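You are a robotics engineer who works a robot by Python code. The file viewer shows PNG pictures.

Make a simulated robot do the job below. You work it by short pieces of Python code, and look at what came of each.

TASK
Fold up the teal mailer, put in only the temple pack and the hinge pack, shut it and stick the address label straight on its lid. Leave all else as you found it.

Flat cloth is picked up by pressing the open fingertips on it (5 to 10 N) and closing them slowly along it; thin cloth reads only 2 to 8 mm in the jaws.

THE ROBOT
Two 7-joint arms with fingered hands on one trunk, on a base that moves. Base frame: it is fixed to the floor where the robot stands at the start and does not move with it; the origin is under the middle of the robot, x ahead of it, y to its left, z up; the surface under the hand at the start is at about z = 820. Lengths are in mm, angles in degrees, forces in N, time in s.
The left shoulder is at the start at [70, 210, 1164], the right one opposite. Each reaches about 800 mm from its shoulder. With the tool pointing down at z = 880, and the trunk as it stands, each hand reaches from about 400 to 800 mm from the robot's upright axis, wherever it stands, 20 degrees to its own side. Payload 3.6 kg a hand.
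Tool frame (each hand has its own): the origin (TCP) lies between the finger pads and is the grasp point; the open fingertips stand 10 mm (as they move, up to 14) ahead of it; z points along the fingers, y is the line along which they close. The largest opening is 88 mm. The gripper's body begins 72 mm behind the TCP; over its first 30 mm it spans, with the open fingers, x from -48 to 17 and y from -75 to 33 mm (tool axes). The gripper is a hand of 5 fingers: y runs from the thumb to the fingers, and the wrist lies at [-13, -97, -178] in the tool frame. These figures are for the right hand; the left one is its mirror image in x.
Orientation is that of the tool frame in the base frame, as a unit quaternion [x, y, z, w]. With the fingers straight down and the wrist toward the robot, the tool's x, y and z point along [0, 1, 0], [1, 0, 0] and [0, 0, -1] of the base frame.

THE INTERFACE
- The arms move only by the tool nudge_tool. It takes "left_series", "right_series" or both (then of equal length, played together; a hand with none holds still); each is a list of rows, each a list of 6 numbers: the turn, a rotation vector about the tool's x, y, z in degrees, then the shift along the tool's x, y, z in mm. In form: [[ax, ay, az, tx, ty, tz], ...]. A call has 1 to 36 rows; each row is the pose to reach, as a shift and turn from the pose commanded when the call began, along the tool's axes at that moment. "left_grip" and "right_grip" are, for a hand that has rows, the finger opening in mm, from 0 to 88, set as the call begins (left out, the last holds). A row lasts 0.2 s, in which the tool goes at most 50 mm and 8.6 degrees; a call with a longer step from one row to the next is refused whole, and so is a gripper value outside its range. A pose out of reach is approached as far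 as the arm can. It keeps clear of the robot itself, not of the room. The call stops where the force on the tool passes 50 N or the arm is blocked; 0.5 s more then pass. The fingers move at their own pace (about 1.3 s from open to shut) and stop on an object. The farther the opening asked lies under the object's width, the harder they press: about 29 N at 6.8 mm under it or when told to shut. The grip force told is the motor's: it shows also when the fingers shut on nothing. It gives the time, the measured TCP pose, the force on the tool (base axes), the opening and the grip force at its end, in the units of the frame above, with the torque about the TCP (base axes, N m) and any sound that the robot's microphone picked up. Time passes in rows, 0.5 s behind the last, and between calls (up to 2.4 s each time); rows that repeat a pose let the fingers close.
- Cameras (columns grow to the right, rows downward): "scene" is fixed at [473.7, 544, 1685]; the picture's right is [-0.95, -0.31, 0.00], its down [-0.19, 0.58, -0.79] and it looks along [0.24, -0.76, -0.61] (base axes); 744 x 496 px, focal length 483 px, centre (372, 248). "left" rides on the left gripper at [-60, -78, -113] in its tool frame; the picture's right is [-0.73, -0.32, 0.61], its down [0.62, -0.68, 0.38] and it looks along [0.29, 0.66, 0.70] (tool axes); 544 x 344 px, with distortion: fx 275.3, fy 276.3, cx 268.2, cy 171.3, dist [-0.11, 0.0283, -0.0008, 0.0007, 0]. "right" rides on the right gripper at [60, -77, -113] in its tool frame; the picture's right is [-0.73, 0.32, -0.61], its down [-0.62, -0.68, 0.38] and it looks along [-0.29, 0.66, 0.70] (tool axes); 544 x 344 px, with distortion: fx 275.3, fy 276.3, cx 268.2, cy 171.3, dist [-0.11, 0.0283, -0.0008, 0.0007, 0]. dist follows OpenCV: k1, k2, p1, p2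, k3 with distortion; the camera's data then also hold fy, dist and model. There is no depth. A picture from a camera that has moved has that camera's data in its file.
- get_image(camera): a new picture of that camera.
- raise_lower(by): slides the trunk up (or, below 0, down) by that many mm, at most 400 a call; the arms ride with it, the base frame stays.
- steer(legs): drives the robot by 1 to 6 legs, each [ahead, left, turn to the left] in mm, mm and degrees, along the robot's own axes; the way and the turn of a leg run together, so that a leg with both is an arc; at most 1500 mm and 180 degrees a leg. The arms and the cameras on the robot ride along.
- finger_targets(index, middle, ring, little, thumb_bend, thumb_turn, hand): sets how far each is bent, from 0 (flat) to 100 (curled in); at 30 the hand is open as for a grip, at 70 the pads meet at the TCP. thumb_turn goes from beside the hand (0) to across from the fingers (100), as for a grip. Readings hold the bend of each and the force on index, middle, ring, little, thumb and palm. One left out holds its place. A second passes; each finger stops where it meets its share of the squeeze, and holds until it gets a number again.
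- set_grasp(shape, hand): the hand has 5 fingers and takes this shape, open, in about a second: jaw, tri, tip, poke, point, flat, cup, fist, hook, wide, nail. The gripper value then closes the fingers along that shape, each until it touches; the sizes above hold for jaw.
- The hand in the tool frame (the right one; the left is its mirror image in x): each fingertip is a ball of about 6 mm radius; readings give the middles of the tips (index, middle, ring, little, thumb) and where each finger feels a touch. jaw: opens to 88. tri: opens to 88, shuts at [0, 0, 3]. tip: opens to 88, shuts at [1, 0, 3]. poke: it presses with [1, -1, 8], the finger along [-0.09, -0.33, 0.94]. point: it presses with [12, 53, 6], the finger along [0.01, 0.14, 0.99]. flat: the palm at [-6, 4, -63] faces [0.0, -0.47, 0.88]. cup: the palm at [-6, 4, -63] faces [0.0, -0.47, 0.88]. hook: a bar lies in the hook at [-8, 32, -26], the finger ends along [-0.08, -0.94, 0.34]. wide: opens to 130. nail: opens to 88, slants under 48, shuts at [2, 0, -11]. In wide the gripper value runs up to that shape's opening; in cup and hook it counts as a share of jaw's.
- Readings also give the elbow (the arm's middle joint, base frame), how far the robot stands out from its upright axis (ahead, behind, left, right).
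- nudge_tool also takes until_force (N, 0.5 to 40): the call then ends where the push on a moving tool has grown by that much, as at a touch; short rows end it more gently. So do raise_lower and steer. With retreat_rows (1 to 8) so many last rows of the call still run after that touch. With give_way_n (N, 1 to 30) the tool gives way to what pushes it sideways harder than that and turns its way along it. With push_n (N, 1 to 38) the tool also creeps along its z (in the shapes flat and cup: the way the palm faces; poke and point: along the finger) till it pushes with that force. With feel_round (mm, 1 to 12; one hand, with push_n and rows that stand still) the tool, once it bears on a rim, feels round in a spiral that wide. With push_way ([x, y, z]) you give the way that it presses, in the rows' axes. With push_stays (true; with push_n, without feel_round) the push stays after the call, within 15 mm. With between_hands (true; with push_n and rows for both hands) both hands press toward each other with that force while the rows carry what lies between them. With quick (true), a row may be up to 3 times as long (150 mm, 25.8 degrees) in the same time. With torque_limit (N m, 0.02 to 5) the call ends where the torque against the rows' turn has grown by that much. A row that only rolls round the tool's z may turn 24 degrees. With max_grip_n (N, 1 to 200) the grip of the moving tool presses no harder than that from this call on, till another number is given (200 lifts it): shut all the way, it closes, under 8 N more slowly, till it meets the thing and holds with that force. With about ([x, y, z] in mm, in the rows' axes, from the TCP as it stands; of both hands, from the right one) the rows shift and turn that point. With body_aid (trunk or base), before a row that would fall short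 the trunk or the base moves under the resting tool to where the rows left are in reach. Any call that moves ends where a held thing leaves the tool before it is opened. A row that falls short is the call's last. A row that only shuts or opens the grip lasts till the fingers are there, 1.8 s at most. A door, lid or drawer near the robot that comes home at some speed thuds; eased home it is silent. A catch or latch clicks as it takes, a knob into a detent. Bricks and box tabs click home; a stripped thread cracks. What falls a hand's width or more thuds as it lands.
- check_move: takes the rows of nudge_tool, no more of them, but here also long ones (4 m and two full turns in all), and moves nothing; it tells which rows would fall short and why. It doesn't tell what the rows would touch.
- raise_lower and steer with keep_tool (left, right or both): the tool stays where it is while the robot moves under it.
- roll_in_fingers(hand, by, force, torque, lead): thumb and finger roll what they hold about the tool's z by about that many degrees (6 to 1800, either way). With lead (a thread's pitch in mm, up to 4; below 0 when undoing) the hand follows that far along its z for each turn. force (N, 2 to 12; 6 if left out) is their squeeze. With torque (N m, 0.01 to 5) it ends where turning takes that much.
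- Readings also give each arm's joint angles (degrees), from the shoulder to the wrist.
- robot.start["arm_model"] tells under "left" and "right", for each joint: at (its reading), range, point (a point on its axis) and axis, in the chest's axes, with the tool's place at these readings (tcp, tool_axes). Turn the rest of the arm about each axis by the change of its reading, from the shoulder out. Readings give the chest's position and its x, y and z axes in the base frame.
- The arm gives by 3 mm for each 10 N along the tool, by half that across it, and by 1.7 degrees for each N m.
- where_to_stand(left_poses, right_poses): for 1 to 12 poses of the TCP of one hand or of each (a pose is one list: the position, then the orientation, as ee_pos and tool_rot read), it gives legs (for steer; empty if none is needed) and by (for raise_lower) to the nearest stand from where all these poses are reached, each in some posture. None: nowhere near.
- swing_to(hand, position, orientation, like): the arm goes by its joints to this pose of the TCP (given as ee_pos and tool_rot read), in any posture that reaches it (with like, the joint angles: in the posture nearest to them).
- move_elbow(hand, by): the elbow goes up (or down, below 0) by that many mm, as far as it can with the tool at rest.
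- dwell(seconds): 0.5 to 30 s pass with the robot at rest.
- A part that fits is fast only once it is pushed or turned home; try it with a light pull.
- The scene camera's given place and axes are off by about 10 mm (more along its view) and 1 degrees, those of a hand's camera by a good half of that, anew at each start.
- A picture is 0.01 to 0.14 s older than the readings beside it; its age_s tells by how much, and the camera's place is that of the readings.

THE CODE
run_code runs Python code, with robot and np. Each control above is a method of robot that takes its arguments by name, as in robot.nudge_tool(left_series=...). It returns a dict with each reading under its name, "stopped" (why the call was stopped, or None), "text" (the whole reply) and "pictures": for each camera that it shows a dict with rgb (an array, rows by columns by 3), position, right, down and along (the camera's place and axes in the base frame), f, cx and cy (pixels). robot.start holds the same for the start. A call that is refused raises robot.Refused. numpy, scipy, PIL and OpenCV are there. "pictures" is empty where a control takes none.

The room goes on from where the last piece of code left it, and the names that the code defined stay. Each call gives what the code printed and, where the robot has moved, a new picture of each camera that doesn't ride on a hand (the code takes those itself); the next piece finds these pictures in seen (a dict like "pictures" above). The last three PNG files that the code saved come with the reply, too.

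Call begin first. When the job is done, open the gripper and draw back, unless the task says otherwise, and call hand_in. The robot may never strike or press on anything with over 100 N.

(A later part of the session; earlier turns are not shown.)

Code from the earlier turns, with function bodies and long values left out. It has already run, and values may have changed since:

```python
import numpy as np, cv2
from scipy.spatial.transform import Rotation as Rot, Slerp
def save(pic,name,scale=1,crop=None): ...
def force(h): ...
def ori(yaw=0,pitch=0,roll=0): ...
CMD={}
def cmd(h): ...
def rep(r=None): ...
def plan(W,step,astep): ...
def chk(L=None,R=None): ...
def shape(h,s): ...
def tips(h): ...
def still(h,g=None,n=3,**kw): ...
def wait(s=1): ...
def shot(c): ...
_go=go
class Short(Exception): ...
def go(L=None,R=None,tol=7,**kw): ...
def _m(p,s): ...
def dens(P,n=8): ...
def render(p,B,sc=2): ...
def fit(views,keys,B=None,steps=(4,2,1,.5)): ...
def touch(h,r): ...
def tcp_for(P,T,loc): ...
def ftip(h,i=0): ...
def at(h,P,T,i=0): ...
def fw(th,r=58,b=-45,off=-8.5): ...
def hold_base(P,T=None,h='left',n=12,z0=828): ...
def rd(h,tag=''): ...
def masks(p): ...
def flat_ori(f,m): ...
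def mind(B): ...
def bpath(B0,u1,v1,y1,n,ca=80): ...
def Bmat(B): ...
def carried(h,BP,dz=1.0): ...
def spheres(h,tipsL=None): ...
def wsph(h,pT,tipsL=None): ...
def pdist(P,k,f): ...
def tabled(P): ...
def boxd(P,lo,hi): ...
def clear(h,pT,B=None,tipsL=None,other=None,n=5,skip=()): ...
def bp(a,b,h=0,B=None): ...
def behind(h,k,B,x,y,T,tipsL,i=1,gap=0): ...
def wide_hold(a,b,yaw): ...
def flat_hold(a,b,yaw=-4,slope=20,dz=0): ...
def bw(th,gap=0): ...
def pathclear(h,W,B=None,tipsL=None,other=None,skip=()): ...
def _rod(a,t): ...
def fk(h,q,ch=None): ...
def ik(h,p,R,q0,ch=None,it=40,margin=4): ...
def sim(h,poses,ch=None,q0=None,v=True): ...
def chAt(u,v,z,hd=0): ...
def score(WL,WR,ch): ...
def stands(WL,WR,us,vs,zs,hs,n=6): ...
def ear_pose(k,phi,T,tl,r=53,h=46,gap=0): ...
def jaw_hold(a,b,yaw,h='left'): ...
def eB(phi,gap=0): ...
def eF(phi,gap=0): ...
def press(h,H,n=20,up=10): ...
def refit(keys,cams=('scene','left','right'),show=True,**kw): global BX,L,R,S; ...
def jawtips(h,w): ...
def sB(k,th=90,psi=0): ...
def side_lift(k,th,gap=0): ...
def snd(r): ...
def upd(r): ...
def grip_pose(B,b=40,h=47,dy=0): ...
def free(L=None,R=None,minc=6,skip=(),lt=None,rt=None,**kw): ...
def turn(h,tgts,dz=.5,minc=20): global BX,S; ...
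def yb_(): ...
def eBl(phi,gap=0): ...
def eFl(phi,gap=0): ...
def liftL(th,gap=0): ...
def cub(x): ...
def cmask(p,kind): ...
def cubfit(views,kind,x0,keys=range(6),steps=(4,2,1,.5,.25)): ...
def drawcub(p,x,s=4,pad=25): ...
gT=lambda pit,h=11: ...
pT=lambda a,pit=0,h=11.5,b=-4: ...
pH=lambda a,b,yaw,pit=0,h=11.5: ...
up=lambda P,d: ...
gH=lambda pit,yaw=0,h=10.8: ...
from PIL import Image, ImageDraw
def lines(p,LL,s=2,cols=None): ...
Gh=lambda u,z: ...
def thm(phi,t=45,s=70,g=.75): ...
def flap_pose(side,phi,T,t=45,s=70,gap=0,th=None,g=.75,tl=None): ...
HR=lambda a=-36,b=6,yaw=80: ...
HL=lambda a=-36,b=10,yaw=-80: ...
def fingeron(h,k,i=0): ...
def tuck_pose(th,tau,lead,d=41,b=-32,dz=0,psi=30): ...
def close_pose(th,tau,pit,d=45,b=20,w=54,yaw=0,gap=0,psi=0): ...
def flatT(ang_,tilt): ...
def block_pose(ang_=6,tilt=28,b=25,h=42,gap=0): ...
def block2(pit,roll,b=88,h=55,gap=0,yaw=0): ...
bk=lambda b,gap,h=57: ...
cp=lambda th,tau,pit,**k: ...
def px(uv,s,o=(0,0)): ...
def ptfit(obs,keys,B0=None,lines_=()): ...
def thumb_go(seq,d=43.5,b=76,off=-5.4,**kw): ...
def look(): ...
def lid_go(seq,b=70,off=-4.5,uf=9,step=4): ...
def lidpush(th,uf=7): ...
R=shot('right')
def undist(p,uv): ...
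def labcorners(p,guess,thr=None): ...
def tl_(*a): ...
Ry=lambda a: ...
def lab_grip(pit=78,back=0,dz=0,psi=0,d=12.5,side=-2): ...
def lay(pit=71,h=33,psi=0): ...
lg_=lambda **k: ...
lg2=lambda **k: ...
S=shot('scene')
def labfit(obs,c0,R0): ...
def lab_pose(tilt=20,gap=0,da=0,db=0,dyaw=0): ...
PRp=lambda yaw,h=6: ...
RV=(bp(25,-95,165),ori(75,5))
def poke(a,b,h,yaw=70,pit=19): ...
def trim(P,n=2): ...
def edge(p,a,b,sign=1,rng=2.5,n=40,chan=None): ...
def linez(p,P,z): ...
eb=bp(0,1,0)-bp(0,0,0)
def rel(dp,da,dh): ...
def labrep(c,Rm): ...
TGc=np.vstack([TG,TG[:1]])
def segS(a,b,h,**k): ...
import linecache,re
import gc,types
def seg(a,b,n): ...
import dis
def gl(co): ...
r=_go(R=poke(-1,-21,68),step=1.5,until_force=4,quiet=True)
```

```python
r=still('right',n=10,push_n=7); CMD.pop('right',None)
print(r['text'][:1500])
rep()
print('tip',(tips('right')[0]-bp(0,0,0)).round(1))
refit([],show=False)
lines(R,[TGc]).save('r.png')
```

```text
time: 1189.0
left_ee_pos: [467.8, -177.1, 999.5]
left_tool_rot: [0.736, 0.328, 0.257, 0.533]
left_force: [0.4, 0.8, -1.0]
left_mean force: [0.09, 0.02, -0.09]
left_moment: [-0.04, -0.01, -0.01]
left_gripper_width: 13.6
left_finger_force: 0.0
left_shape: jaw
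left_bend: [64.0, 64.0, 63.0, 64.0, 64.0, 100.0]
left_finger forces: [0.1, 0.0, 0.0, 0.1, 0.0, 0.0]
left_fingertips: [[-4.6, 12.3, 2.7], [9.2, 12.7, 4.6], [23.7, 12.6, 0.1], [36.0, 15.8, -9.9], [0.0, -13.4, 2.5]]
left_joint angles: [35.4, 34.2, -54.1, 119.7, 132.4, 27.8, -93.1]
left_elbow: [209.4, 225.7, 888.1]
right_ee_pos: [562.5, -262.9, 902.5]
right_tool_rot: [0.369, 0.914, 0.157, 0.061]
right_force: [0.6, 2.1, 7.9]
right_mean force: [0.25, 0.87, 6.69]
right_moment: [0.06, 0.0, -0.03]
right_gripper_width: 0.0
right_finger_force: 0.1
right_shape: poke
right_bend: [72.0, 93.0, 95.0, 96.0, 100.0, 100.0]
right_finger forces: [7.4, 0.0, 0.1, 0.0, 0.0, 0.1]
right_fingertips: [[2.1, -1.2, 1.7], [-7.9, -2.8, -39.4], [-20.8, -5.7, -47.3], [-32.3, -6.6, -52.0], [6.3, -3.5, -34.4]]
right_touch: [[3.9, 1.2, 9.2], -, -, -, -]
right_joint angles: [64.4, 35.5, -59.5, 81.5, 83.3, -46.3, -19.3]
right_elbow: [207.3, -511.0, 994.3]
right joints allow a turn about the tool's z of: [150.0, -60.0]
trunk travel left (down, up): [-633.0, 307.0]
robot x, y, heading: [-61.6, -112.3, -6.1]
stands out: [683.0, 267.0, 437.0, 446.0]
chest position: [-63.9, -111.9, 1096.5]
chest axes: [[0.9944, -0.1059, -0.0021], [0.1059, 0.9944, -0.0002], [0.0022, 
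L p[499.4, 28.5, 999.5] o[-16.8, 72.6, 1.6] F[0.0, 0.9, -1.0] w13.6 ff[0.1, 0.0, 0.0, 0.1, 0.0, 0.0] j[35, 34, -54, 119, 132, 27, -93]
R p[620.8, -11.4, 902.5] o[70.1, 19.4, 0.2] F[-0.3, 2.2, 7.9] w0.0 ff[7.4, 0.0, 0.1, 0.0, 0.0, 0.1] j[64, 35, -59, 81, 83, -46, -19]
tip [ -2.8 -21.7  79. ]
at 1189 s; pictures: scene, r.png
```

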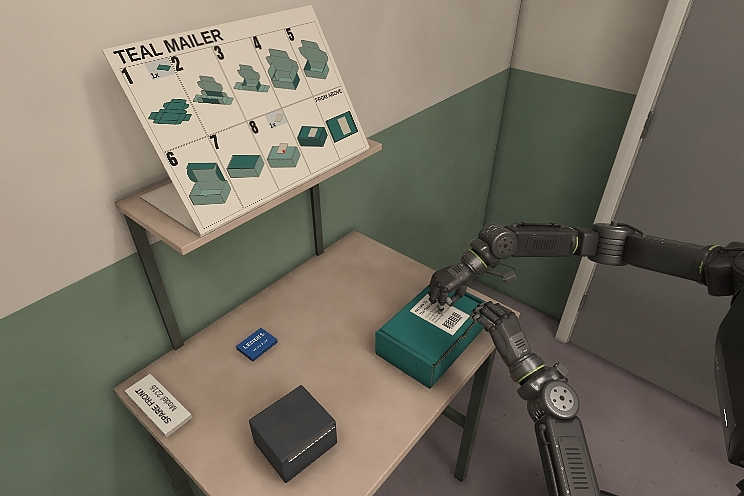

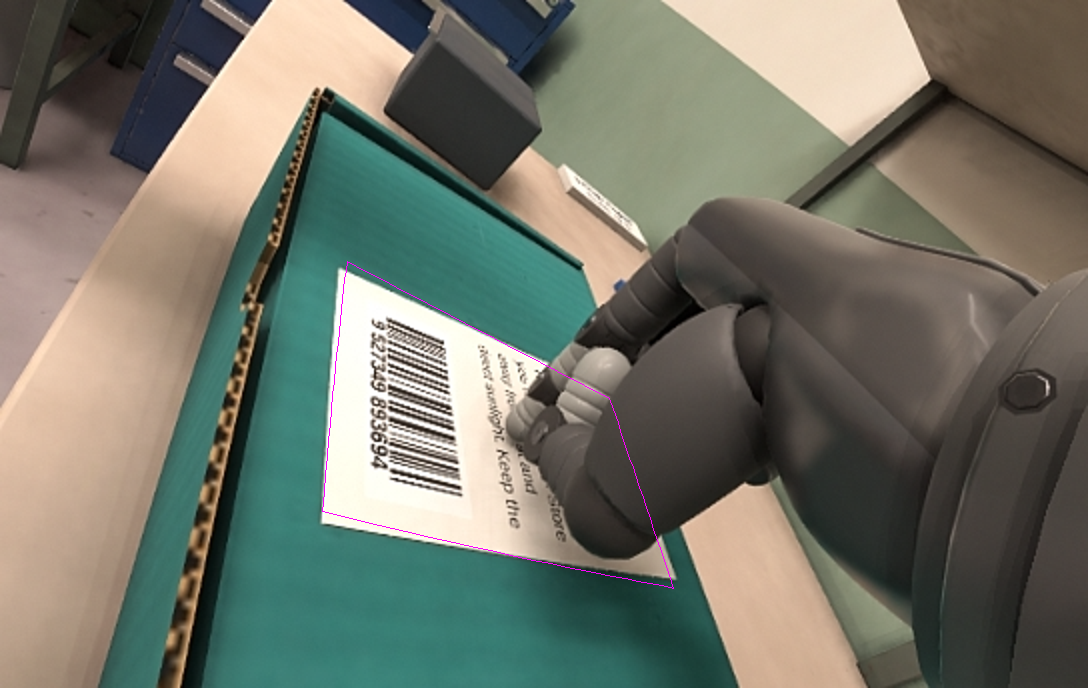

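```python
th_=np.radians(1.4)
def labpt(x,y): return (-1.3+x*np.cos(th_)-y*np.sin(th_), -20.5+x*np.sin(th_)+y*np.cos(th_))
def dab(x,y,F=7,n=9):
    a_,b_=labpt(x,y)
    p_,T_=cmd('right')
    go(R=[(np.r_[p_[:2],poke(a_,b_,90)[0][2]],T_),poke(a_,b_,90),poke(a_,b_,84),poke(a_,b_,80)],step=12,quiet=True,hold=1)
    r=still('right',n=n,push_n=F); CMD.pop('right',None)
    print((x,y),'tip',(tips('right')[0]-bp(0,0,0)).round(1),'F',r['right_force'],'ff',r['right_finger forces'],r['stopped'],[l for l in r['text'].split('\n') if 'sound' in l or 'heard' in l])
    if r['stopped']: raise Short(r['stopped'])
for x in (-17,17): dab(x,0)
refit([],show=False)
lines(R,[TGc]).save('r.png')
```

```text
(-17, 0) tip [-19.1 -23.9  77. ] F [-1.6, -1.3, 6.4] ff [6.5, 0.1, 0.0, 0.1, 0.0, 0.1] None []
(17, 0) tip [ 16.9 -23.3  77.3] F [0.1, -0.4, 6.6] ff [6.4, 0.0, 0.0, 0.1, 0.1, 0.1] None []
at 1197 s; pictures: scene, r.png
```

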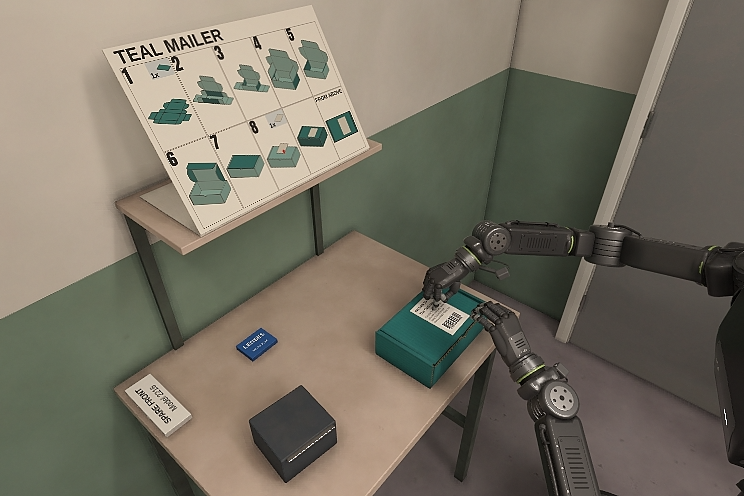

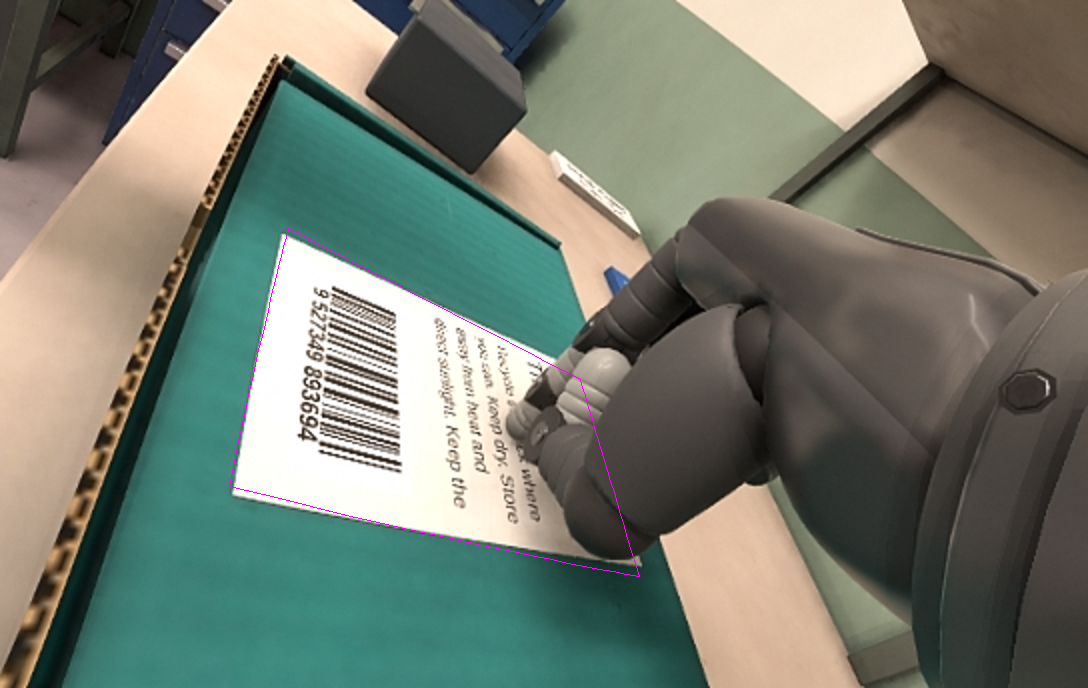

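```python
for x in (34,50,-34,-50): dab(x,2)
refit([],show=False)
lines(R,[TGc]).save('r.png')
```

```text
(34, 2) tip [ 31.5 -17.5  78.2] F [-1.1, -0.4, 6.5] ff [6.9, 0.0, 0.0, 0.0, 0.0, 0.1] None []
(50, 2) tip [ 46.3 -17.8  77.8] F [-0.1, 0.6, 6.4] ff [6.5, 0.0, 0.0, 0.1, 0.0, 0.1] None []
(-34, 2) tip [-36.3 -25.1  77.9] F [-1.7, 0.7, 6.9] ff [7.2, 0.0, 0.0, 0.0, 0.0, 0.0] None []
(-50, 2) tip [-50.7 -22.8  75.2] F [-3.1, -0.3, 9.4] ff [7.9, 0.0, 0.0, 0.0, 0.1, 0.1] None []
at 1214 s; pictures: scene, r.png
```

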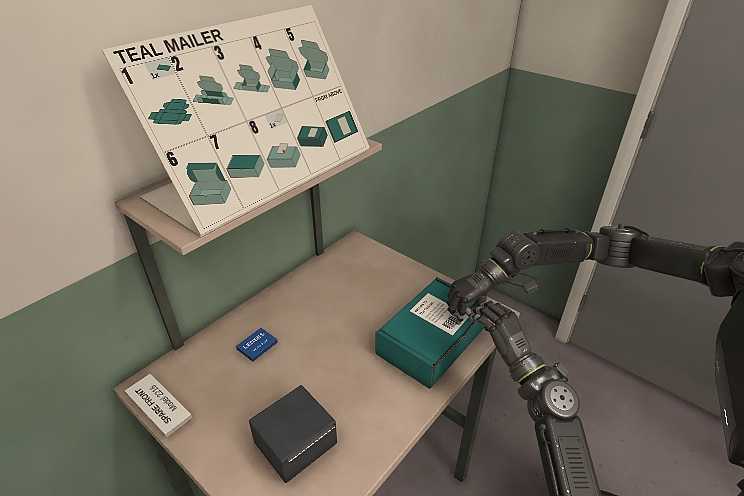

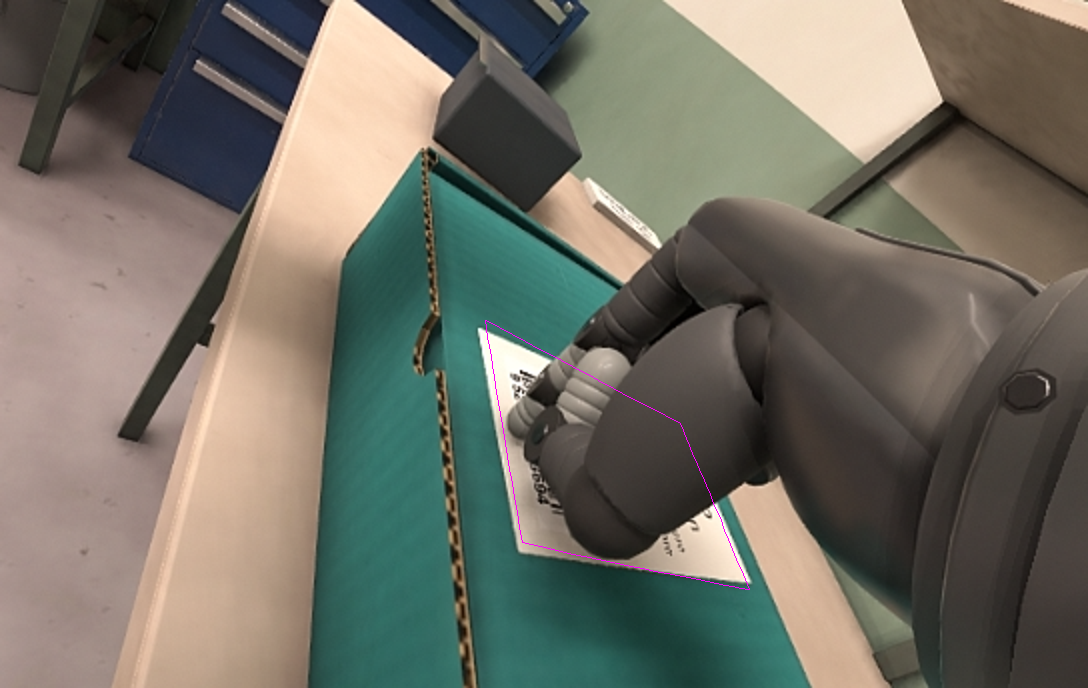

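```python
for x in (-49,-25,0,25,51): dab(x,30,F=7,n=8)
for x in (51,25,0,-25,-49): dab(x,-27,F=7,n=8)
p_,T_=cmd('right')
go(R=(p_+np.array([0,0,35.]),T_),step=12,quiet=True)
free(R=RV)
refit([],show=False)
lines(R,[TGc]).save('r.png')
save(S,'s_lid.png',6,(370,250,510,400))
```

```text
(-49, 30) tip [-52.3   5.1  76.7] F [-0.6, 0.8, 7.4] ff [7.9, 0.0, 0.1, 0.1, 0.0, 0.0] None []
(-25, 30) tip [-29.8   4.9  76.5] F [-3.3, -1.6, 7.2] ff [7.1, 0.0, 0.1, 0.0, 0.1, 0.1] None []
(0, 30) tip [-4.8  7.  76.6] F [-1.0, 1.3, 6.0] ff [6.5, 0.0, 0.1, 0.0, 0.0, 0.0] None []
(25, 30) tip [23.8  8.5 77.3] F [0.1, 1.2, 8.0] ff [7.9, 0.0, 0.0, 0.1, 0.1, 0.0] None []
(51, 30) tip [47.1 10.7 78.4] F [0.1, 0.2, 7.7] ff [7.4, 0.0, 0.1, 0.1, 0.0, 0.1] None []
(51, -27) tip [ 51.1 -46.4  79.8] F [-1.2, -0.3, 9.0] ff [7.9, 0.1, 0.0, 0.0, 0.0, 0.0] None []
(25, -27) tip [ 25.  -49.   78.6] F [0.9, -0.3, 6.3] ff [7.3, 0.0, 0.1, 0.0, 0.0, 0.0] None []
(0, -27) tip [  0.2 -51.3  78.1] F [-1.1, -0.9, 7.1] ff [7.6, 0.1, 0.0, 0.0, 0.0, 0.0] None []
(-25, -27) tip [-25.5 -51.5  76.7] F [-1.9, 1.4, 5.2] ff [5.6, 0.0, 0.0, 0.0, 0.1, 0.1] None []
(-49, -27) tip [-50.2 -52.7  74.2] F [-2.3, 0.6, 6.3] ff [5.9, 0.0, 0.0, 0.0, 0.0, 0.1] None []
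free (31, 'right', 'iT', 'LID', [581.0, -46.0, 936.0])
at 1257 s; pictures: scene, r.png, s_lid.png
```

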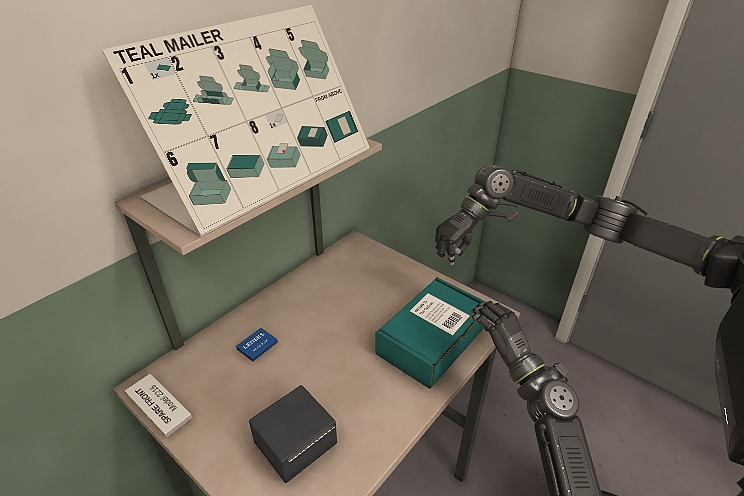

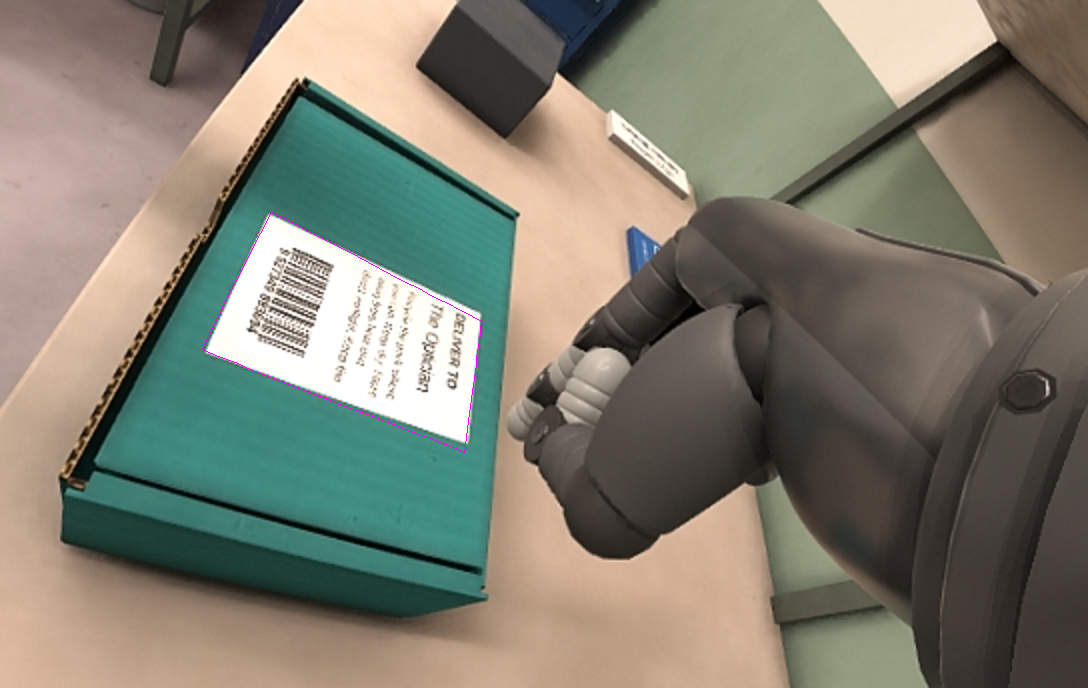

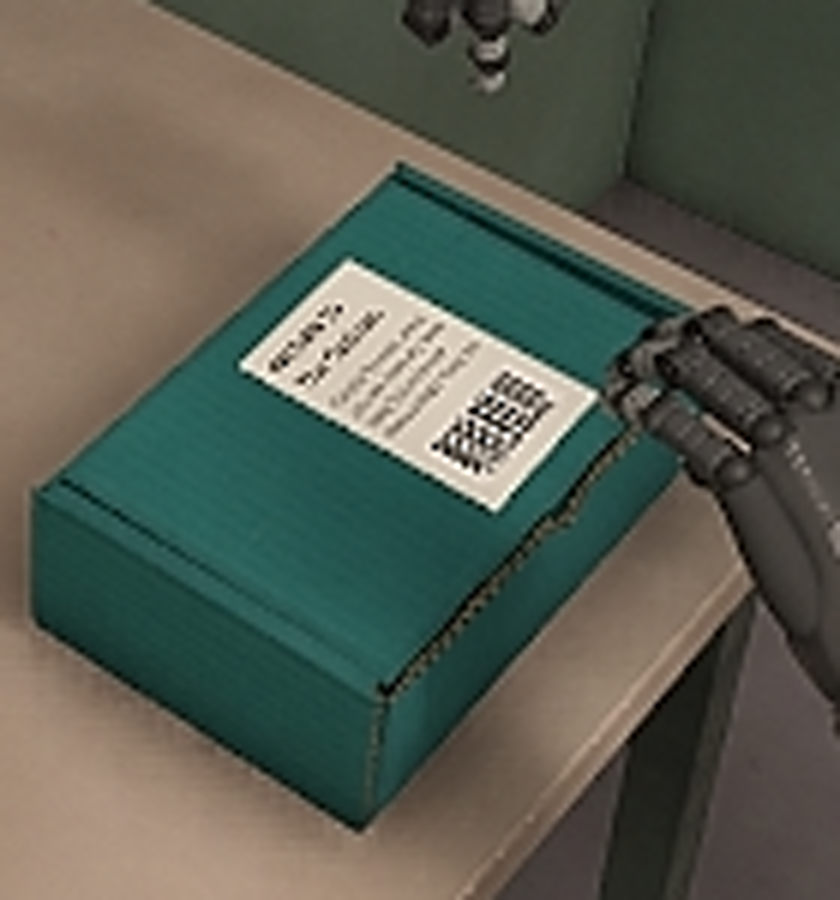

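```python
def avg(cam='scene',n=4): return np.mean([shot(cam)['rgb'].astype(np.float32) for _ in range(n)],0)
A_=avg()
def measS(rgb):
    p=dict(S); p['rgb']=rgb.round().astype(np.uint8); o=np.array([370,250.]); out={}
    def sg(a,b,h):
        a=(np.array(a)+.5)/6-.5+o; b=(np.array(b)+.5)/6-.5+o
        P=edge(p,a+(b-a)*.12,b-(b-a)*.12,rng=2.,chan=0); return linez(p,P,821.5+h)
    cc=[(349,259),(600,396),(497,512),(239,366)]
    for i_ in range(4): print('  label',i_,sg(cc[i_],cc[(i_+1)%4],73.5))
    print('  back',sg((400,165),(35,492),75),'left',sg((33,622),(362,832),-1.5),'front',sg((362,832),(680,490),-1.5))
measS(A_)
free(R=poke(44,-12,110))
go(R=[poke(44,-12,86),poke(44,-12,81)],step=12,quiet=True,hold=1)
r=still('right',n=6,push_n=3); CMD.pop('right',None)
print('tip',(tips('right')[0]-bp(0,0,0)).round(1),r['right_force'])
Ra=shot('right')
p_,T_=cmd('right')
for d_ in (3,3):
    p_,T_=cmd('right')
    r=_go(R=(p_-eb*d_,T_),step=1,push_n=3,quiet=True,hold=1)
    print('tip',(tips('right')[0]-bp(0,0,0)).round(1),force('right').round(1),r['stopped'])
Rb=shot('right')
p_,T_=cmd('right')
go(R=(p_+np.array([0,0,35.]),T_),step=12,quiet=True)
free(R=RV)
B_=avg(); measS(B_)
lines(Ra,[TGc]).save('ra.png'); lines(Rb,[TGc]).save('rb.png')
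D_=np.clip(128+3*(B_-A_),0,255).astype(np.uint8)[250:400,370:510]
Image.fromarray(D_).resize((840,900),Image.BICUBIC).save('d.png')
```

```text
label 0 (1.45, array([ -0.5, -58.5,  73.5]))
  label 1 (3.13, array([-59. , -20.9,  73.5]))
  label 2 (1.76, array([-5.1, 18.3, 73.5]))
  label 3 (3.38, array([ 57.4, -18.3,  73.5]))
  back (1.9, array([72.3,  8.8, 75. ])) left (1.99, array([ -6. , 116.4,  -1.5])) front (1.94, array([-75.4,   8.1,  -1.5]))
free (28, 'right', 'iT', 'LID', [666.0, -4.0, 934.0])
tip [ 43.1 -10.5  79. ] [-0.4, 0.3, 4.5]
tip [ 43.2 -11.9  79.1] [-1.3  0.9  3.4] None
tip [ 42.8 -16.9  80.6] [0.3 0.7 2.5] None
free (35, 'right', 'iT', 'LID', [665.0, -16.0, 941.0])
  label 0 (1.45, array([ -0.5, -58.5,  73.5]))
  label 1 (3.13, array([-59. , -20.9,  73.5]))
  label 2 (1.83, array([-5.1, 18.3, 73.5]))
  label 3 (3.35, array([ 57.4, -18.3,  73.5]))
  back (1.9, array([72.3,  8.8, 75. ])) left (1.98, array([ -6. , 116.4,  -1.5])) front (1.98, array([-75.4,   8.1,  -1.5]))
at 1267 s; pictures: scene, ra.png, rb.png, d.png
```

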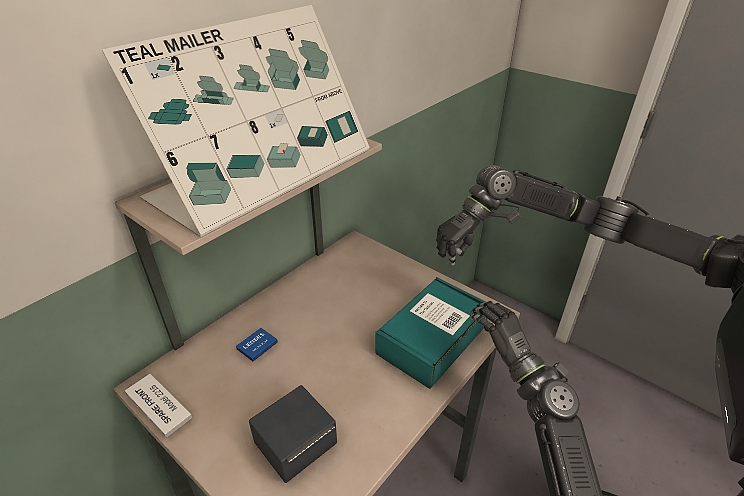

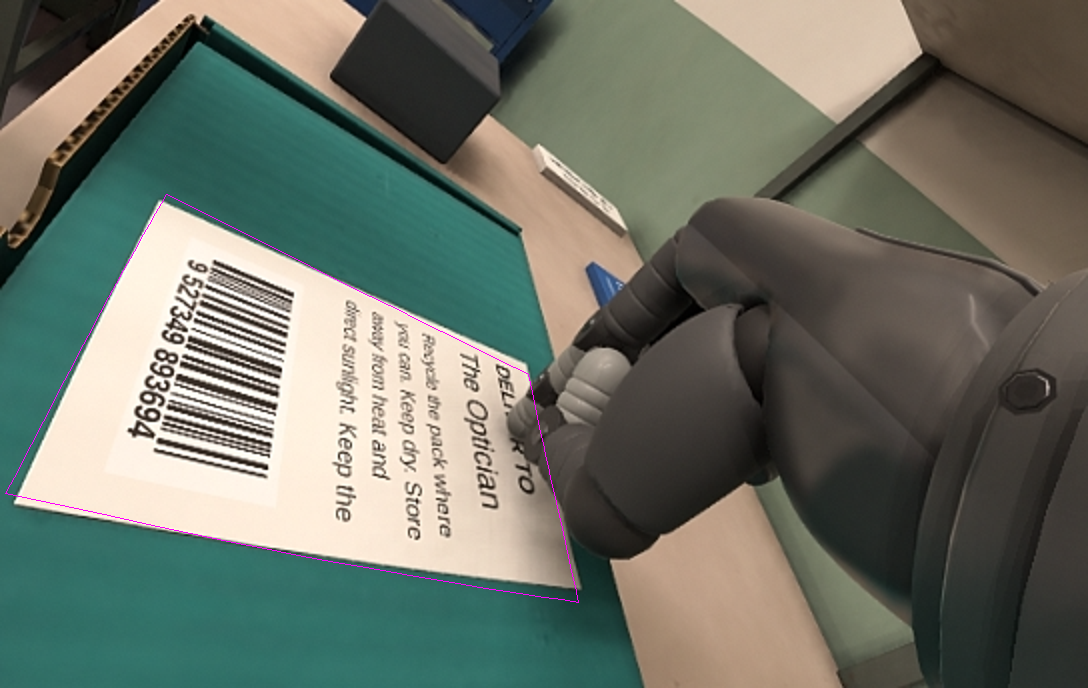

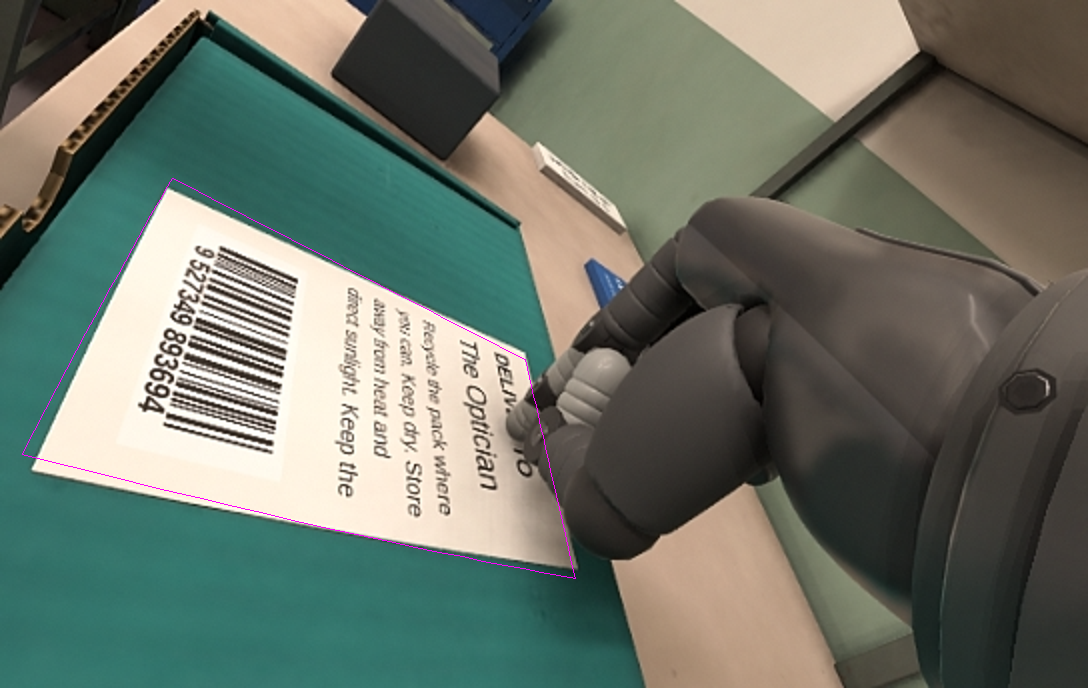

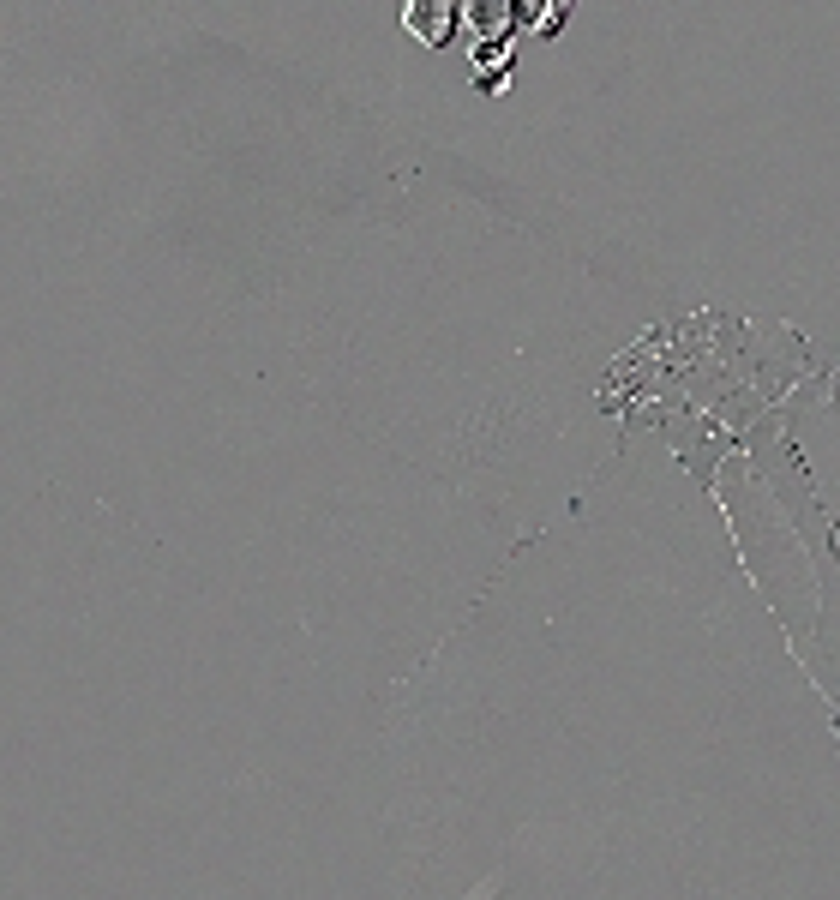

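```python
def stroke(p0,p1,F=6,step=4):
    a0,b0=labpt(*p0); a1,b1=labpt(*p1)
    p_,T_=cmd('right')
    z_=max(poke(a0,b0,90)[0][2],min(p_[2],poke(a0,b0,115)[0][2]))
    go(R=[(np.r_[p_[:2],max(z_,p_[2])],T_),(np.r_[poke(a0,b0,90)[0][:2],z_],ori(70,19)),poke(a0,b0,85),poke(a0,b0,80)],step=14,quiet=True,hold=1)
    r=still('right',n=6,push_n=F); CMD.pop('right',None)
    t0=(tips('right')[0]-bp(0,0,0)).round(1)
    p_,T_=cmd('right')
    r=_go(R=(p_+bp(a1,b1,0)-bp(a0,b0,0),T_),step=step,push_n=F,quiet=True,hold=2)
    print(p0,p1,'tip',t0,(tips('right')[0]-bp(0,0,0)).round(1),force('right').round(1),r['right_finger forces'],r['stopped'])
    if r['stopped']: raise Short(r['stopped'])
    p_,T_=cmd('right')
    go(R=(p_+np.array([0,0,14.]),T_),step=8,quiet=True)
stroke((-48,16),(50,16))
measS(avg())
```

```text
(-48, 16) (50, 16) tip [-49.9  -9.4  76.4] [47.8 -6.2 80.3] [0.1 1.8 4.4] [5.4, 0.0, 0.1, 0.1, 0.0, 0.1] None
  label 0 (1.52, array([ -0.5, -58.5,  73.5]))
  label 1 (3.09, array([-58.9, -20.9,  73.5]))
  label 2 (1.82, array([-5.1, 18.2, 73.5]))
  label 3 (3.2, array([ 56.1, -17.9,  73.5]))
  back (1.81, array([71.9,  9. , 75. ])) left (1.91, array([ -5.9, 116.3,  -1.5])) front (1.95, array([-75.4,   8.1,  -1.5]))
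at 1279 s; pictures: scene
```

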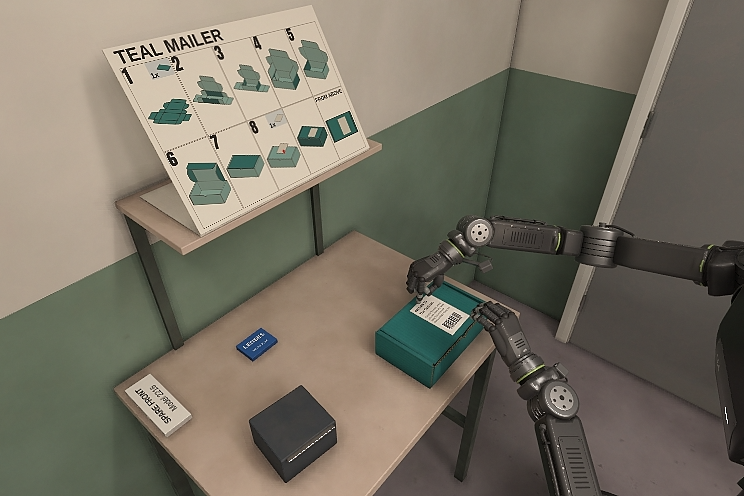

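```python
stroke((52,31),(-49,31))
stroke((-48,-12),(52,-12))
stroke((52,-28),(-48,-28))
stroke((-48,3),(52,3))
p_,T_=cmd('right')
go(R=(p_+np.array([0,0,25.]),T_),step=12,quiet=True)
free(R=RV)
measS(avg())
refit([],show=False)
save(R,'r.png',2)
```

```text
(52, 31) (-49, 31) tip [50.1  8.7 80.2] [-50.    6.3  76.3] [2.4 0.4 7.1] [6.6, 0.1, 0.0, 0.1, 0.0, 0.0] None
(-48, -12) (52, -12) tip [-50.4 -41.5  74.7] [ 51.9 -30.6  79.2] [-2.   0.4  4.5] [5.2, 0.0, 0.0, 0.1, 0.0, 0.0] None
(52, -28) (-48, -28) tip [ 51.3 -45.6  79.8] [-43.1 -50.3  75.7] [2.7 0.4 7. ] [7.0, 0.1, 0.0, 0.0, 0.0, 0.0] None
(-48, 3) (52, 3) tip [-50.2 -23.9  75.9] [ 51.3 -14.2  78.7] [-1.  -1.5  5.3] [5.2, 0.0, 0.0, 0.0, 0.0, 0.0] None
free (37, 'right', 'iT', 'LID', [672.0, -16.0, 944.0])
  label 0 (1.46, array([ -0.5, -58.5,  73.5]))
  label 1 (3.18, array([-58.9, -20.9,  73.5]))
  label 2 (1.81, array([-5.1, 18.3, 73.5]))
  label 3 (3.59, array([ 57.5, -18.4,  73.5]))
  back (1.89, array([72.4,  8.8, 75. ])) left (1.98, array([ -5.9, 116.4,  -1.5])) front (1.94, array([-75.3,   8.1,  -1.5]))
at 1320 s; pictures: scene, r.png
```

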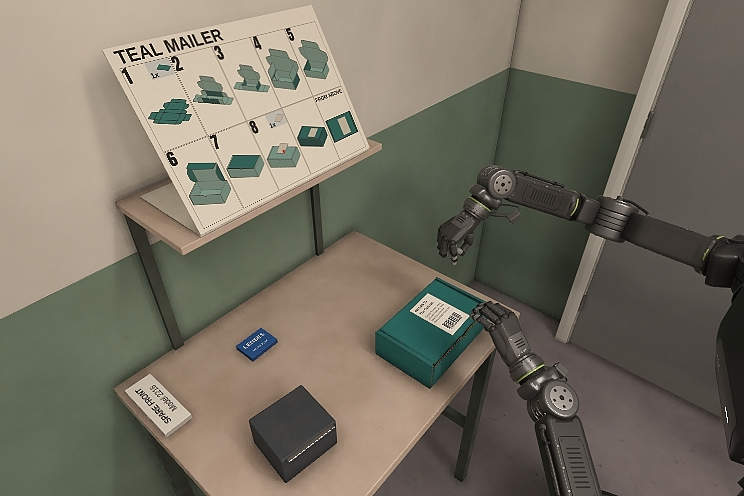

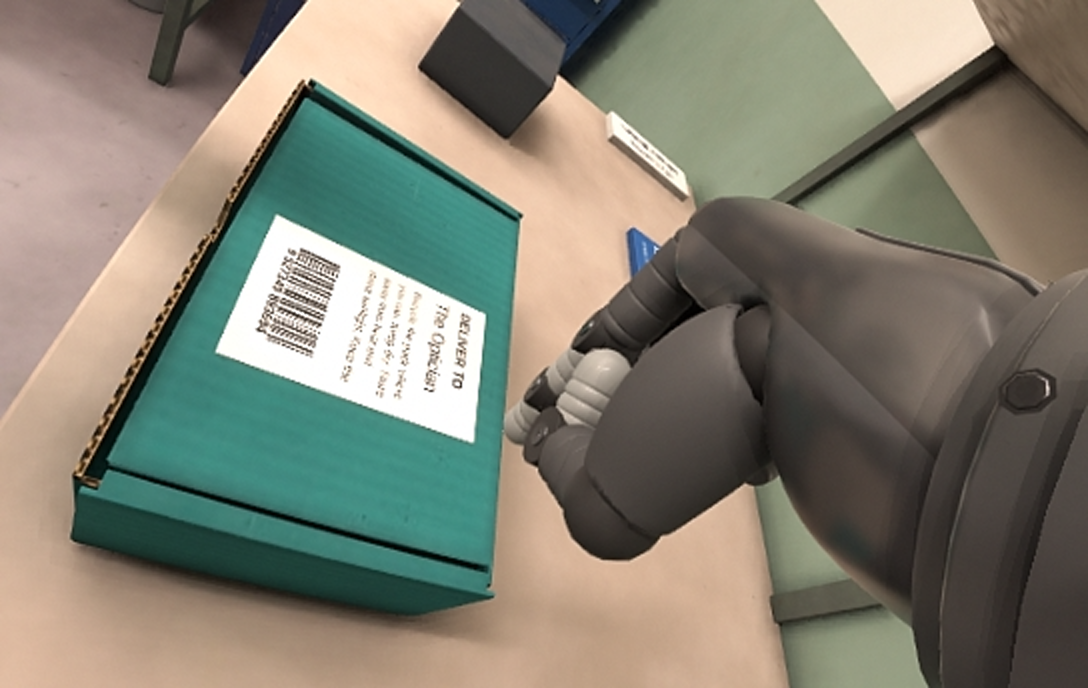

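```python
Lr=(np.array([450.,230,1020]),ori(5,55)); Rr=(np.array([540.,-215,1030]),ori(45,25))
chk(L=Lr,R=Rr)
free(L=Lr,R=Rr,minc=25)
shape('right','jaw')
upd(robot.nudge_tool(left_series=[[0]*6]*8,right_series=[[0]*6]*8,left_grip=88,right_grip=88))
wait(3)
rep()
refit([],show=False)
save(S,'s_lid.png',6,(370,250,510,400))
save(R,'r.png',2)
s0=robot.start['pictures']['scene']['rgb']
Image.fromarray(np.vstack([s0,S['rgb']])).save('cmp.png')
```

```text
every row is in reach
left fingertips at the last pose, as now bent (base frame): [[513.0, 18.0, 1028.0], [518.0, 31.0, 1028.0], [519.0, 46.0, 1030.0], [517.0, 60.0, 1037.0], [499.0, 28.0, 1007.0]]
right fingertips at the last pose, as now bent (base frame): [[405.0, -414.0, 1029.0], [392.0, -431.0, 1066.0], [391.0, -445.0, 1072.0], [392.0, -456.0, 1076.0], [389.0, -417.0, 1062.0]]
free (78, 'right', 'iT', 'S2R', [641.0, -91.0, 986.0])
right jaw [[4.8, 45.1, 3.7], [-9.5, 44.2, 2.9], [-22.8, 45.1, 0.6], [-36.9, 41.1, -12.1], [-0.4, -47.3, 2.5]] [33.0, 35.0, 34.0, 40.0, 36.0, 98.0]
L p[450.5, 228.9, 1019.4] o[5.0, 55.1, -0.1] F[-0.1, 0.9, 0.7] w80.9 ff[0.0, 0.1, 0.1, 0.0, 0.0, 0.0] j[67, 71, -78, 131, 163, 47, -84]
R p[538.1, -213.7, 1034.5] o[44.9, 24.7, 0.0] F[0.1, -0.1, -0.4] w81.6 ff[0.0, 0.1, 0.1, 0.0, 0.0, 0.1] j[58, 81, -45, 126, 73, -44, 23]
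at 1336 s; pictures: scene, s_lid.png, r.png, cmp.png
```

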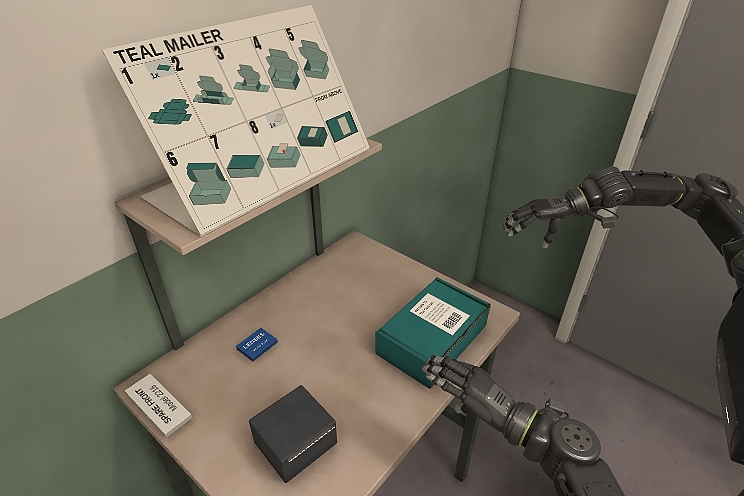

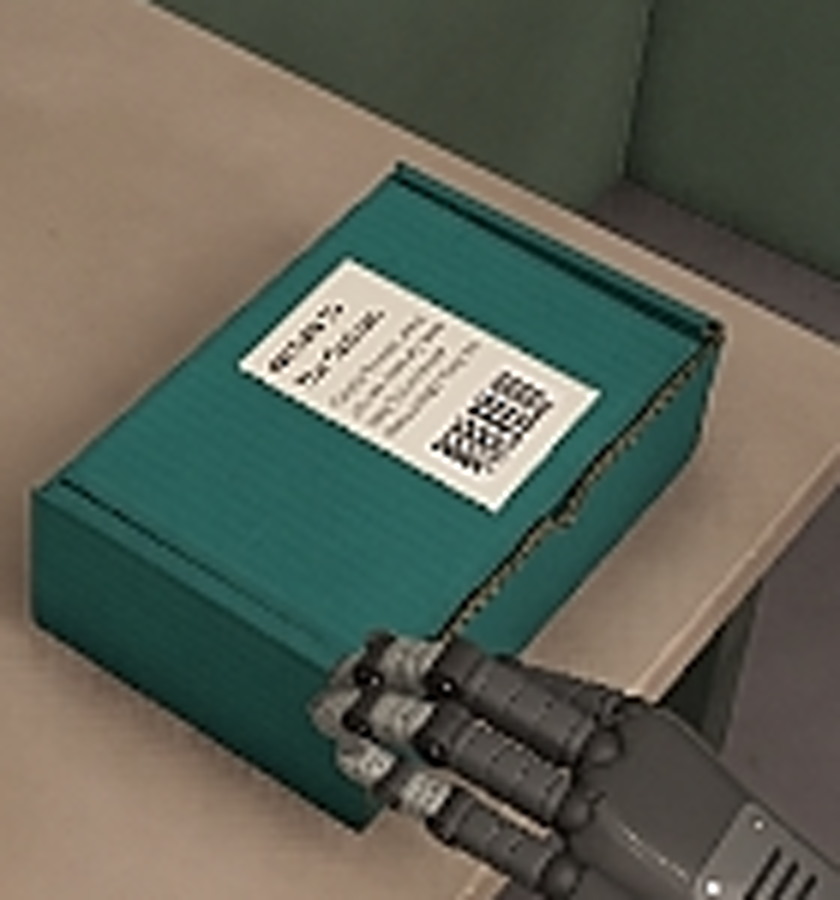

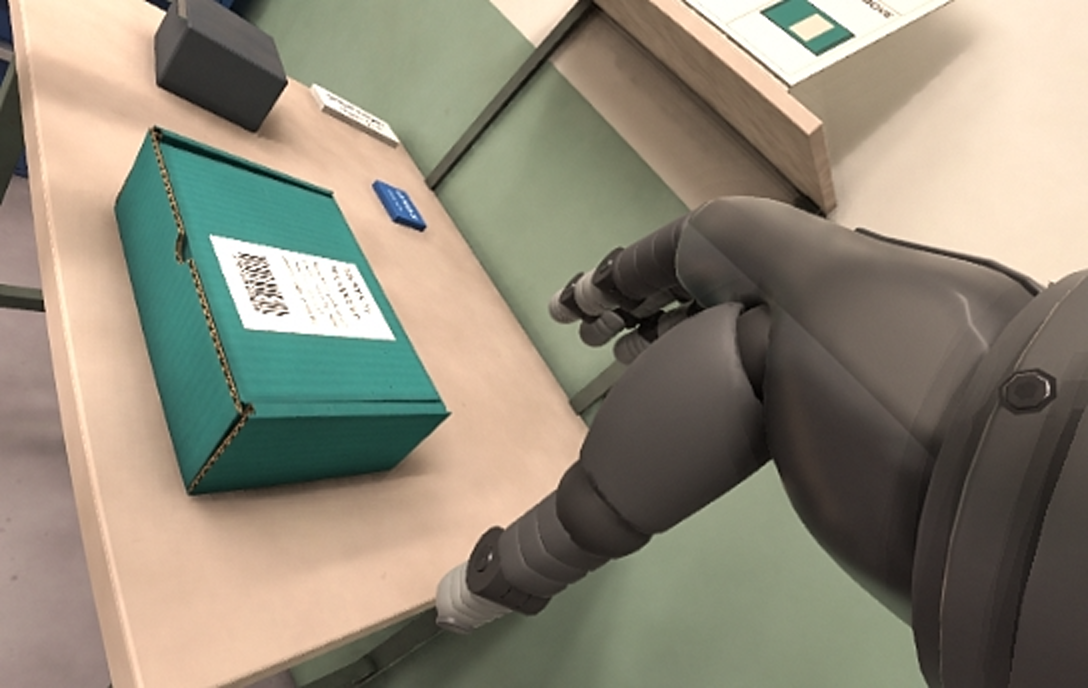

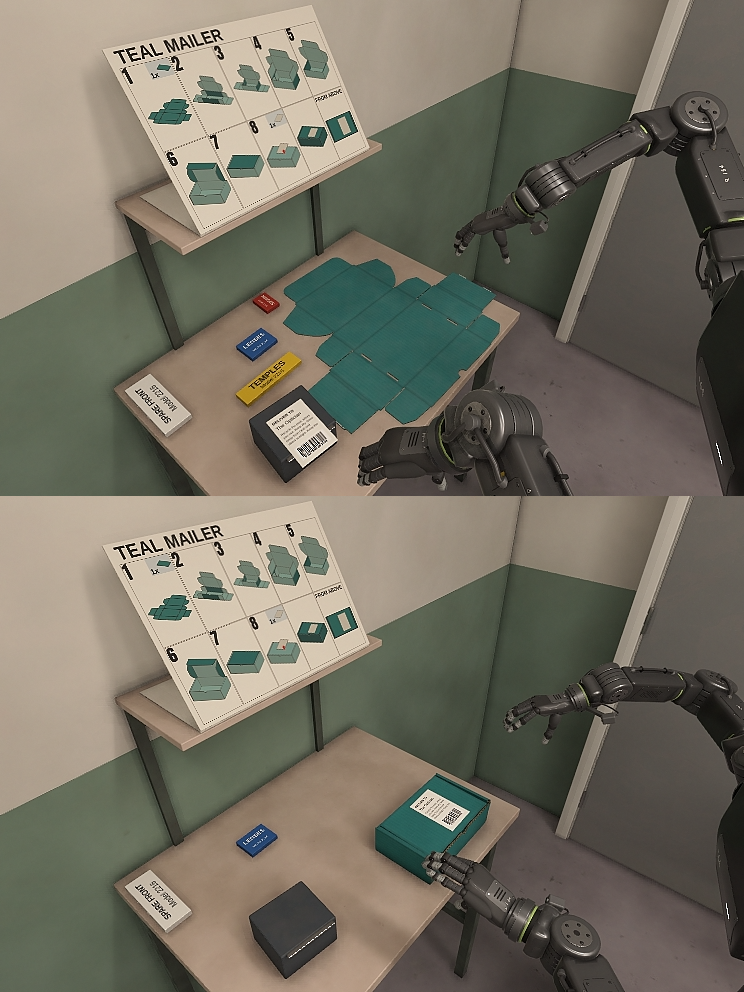

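Request:
hand_in()

```text
Handed in.
```

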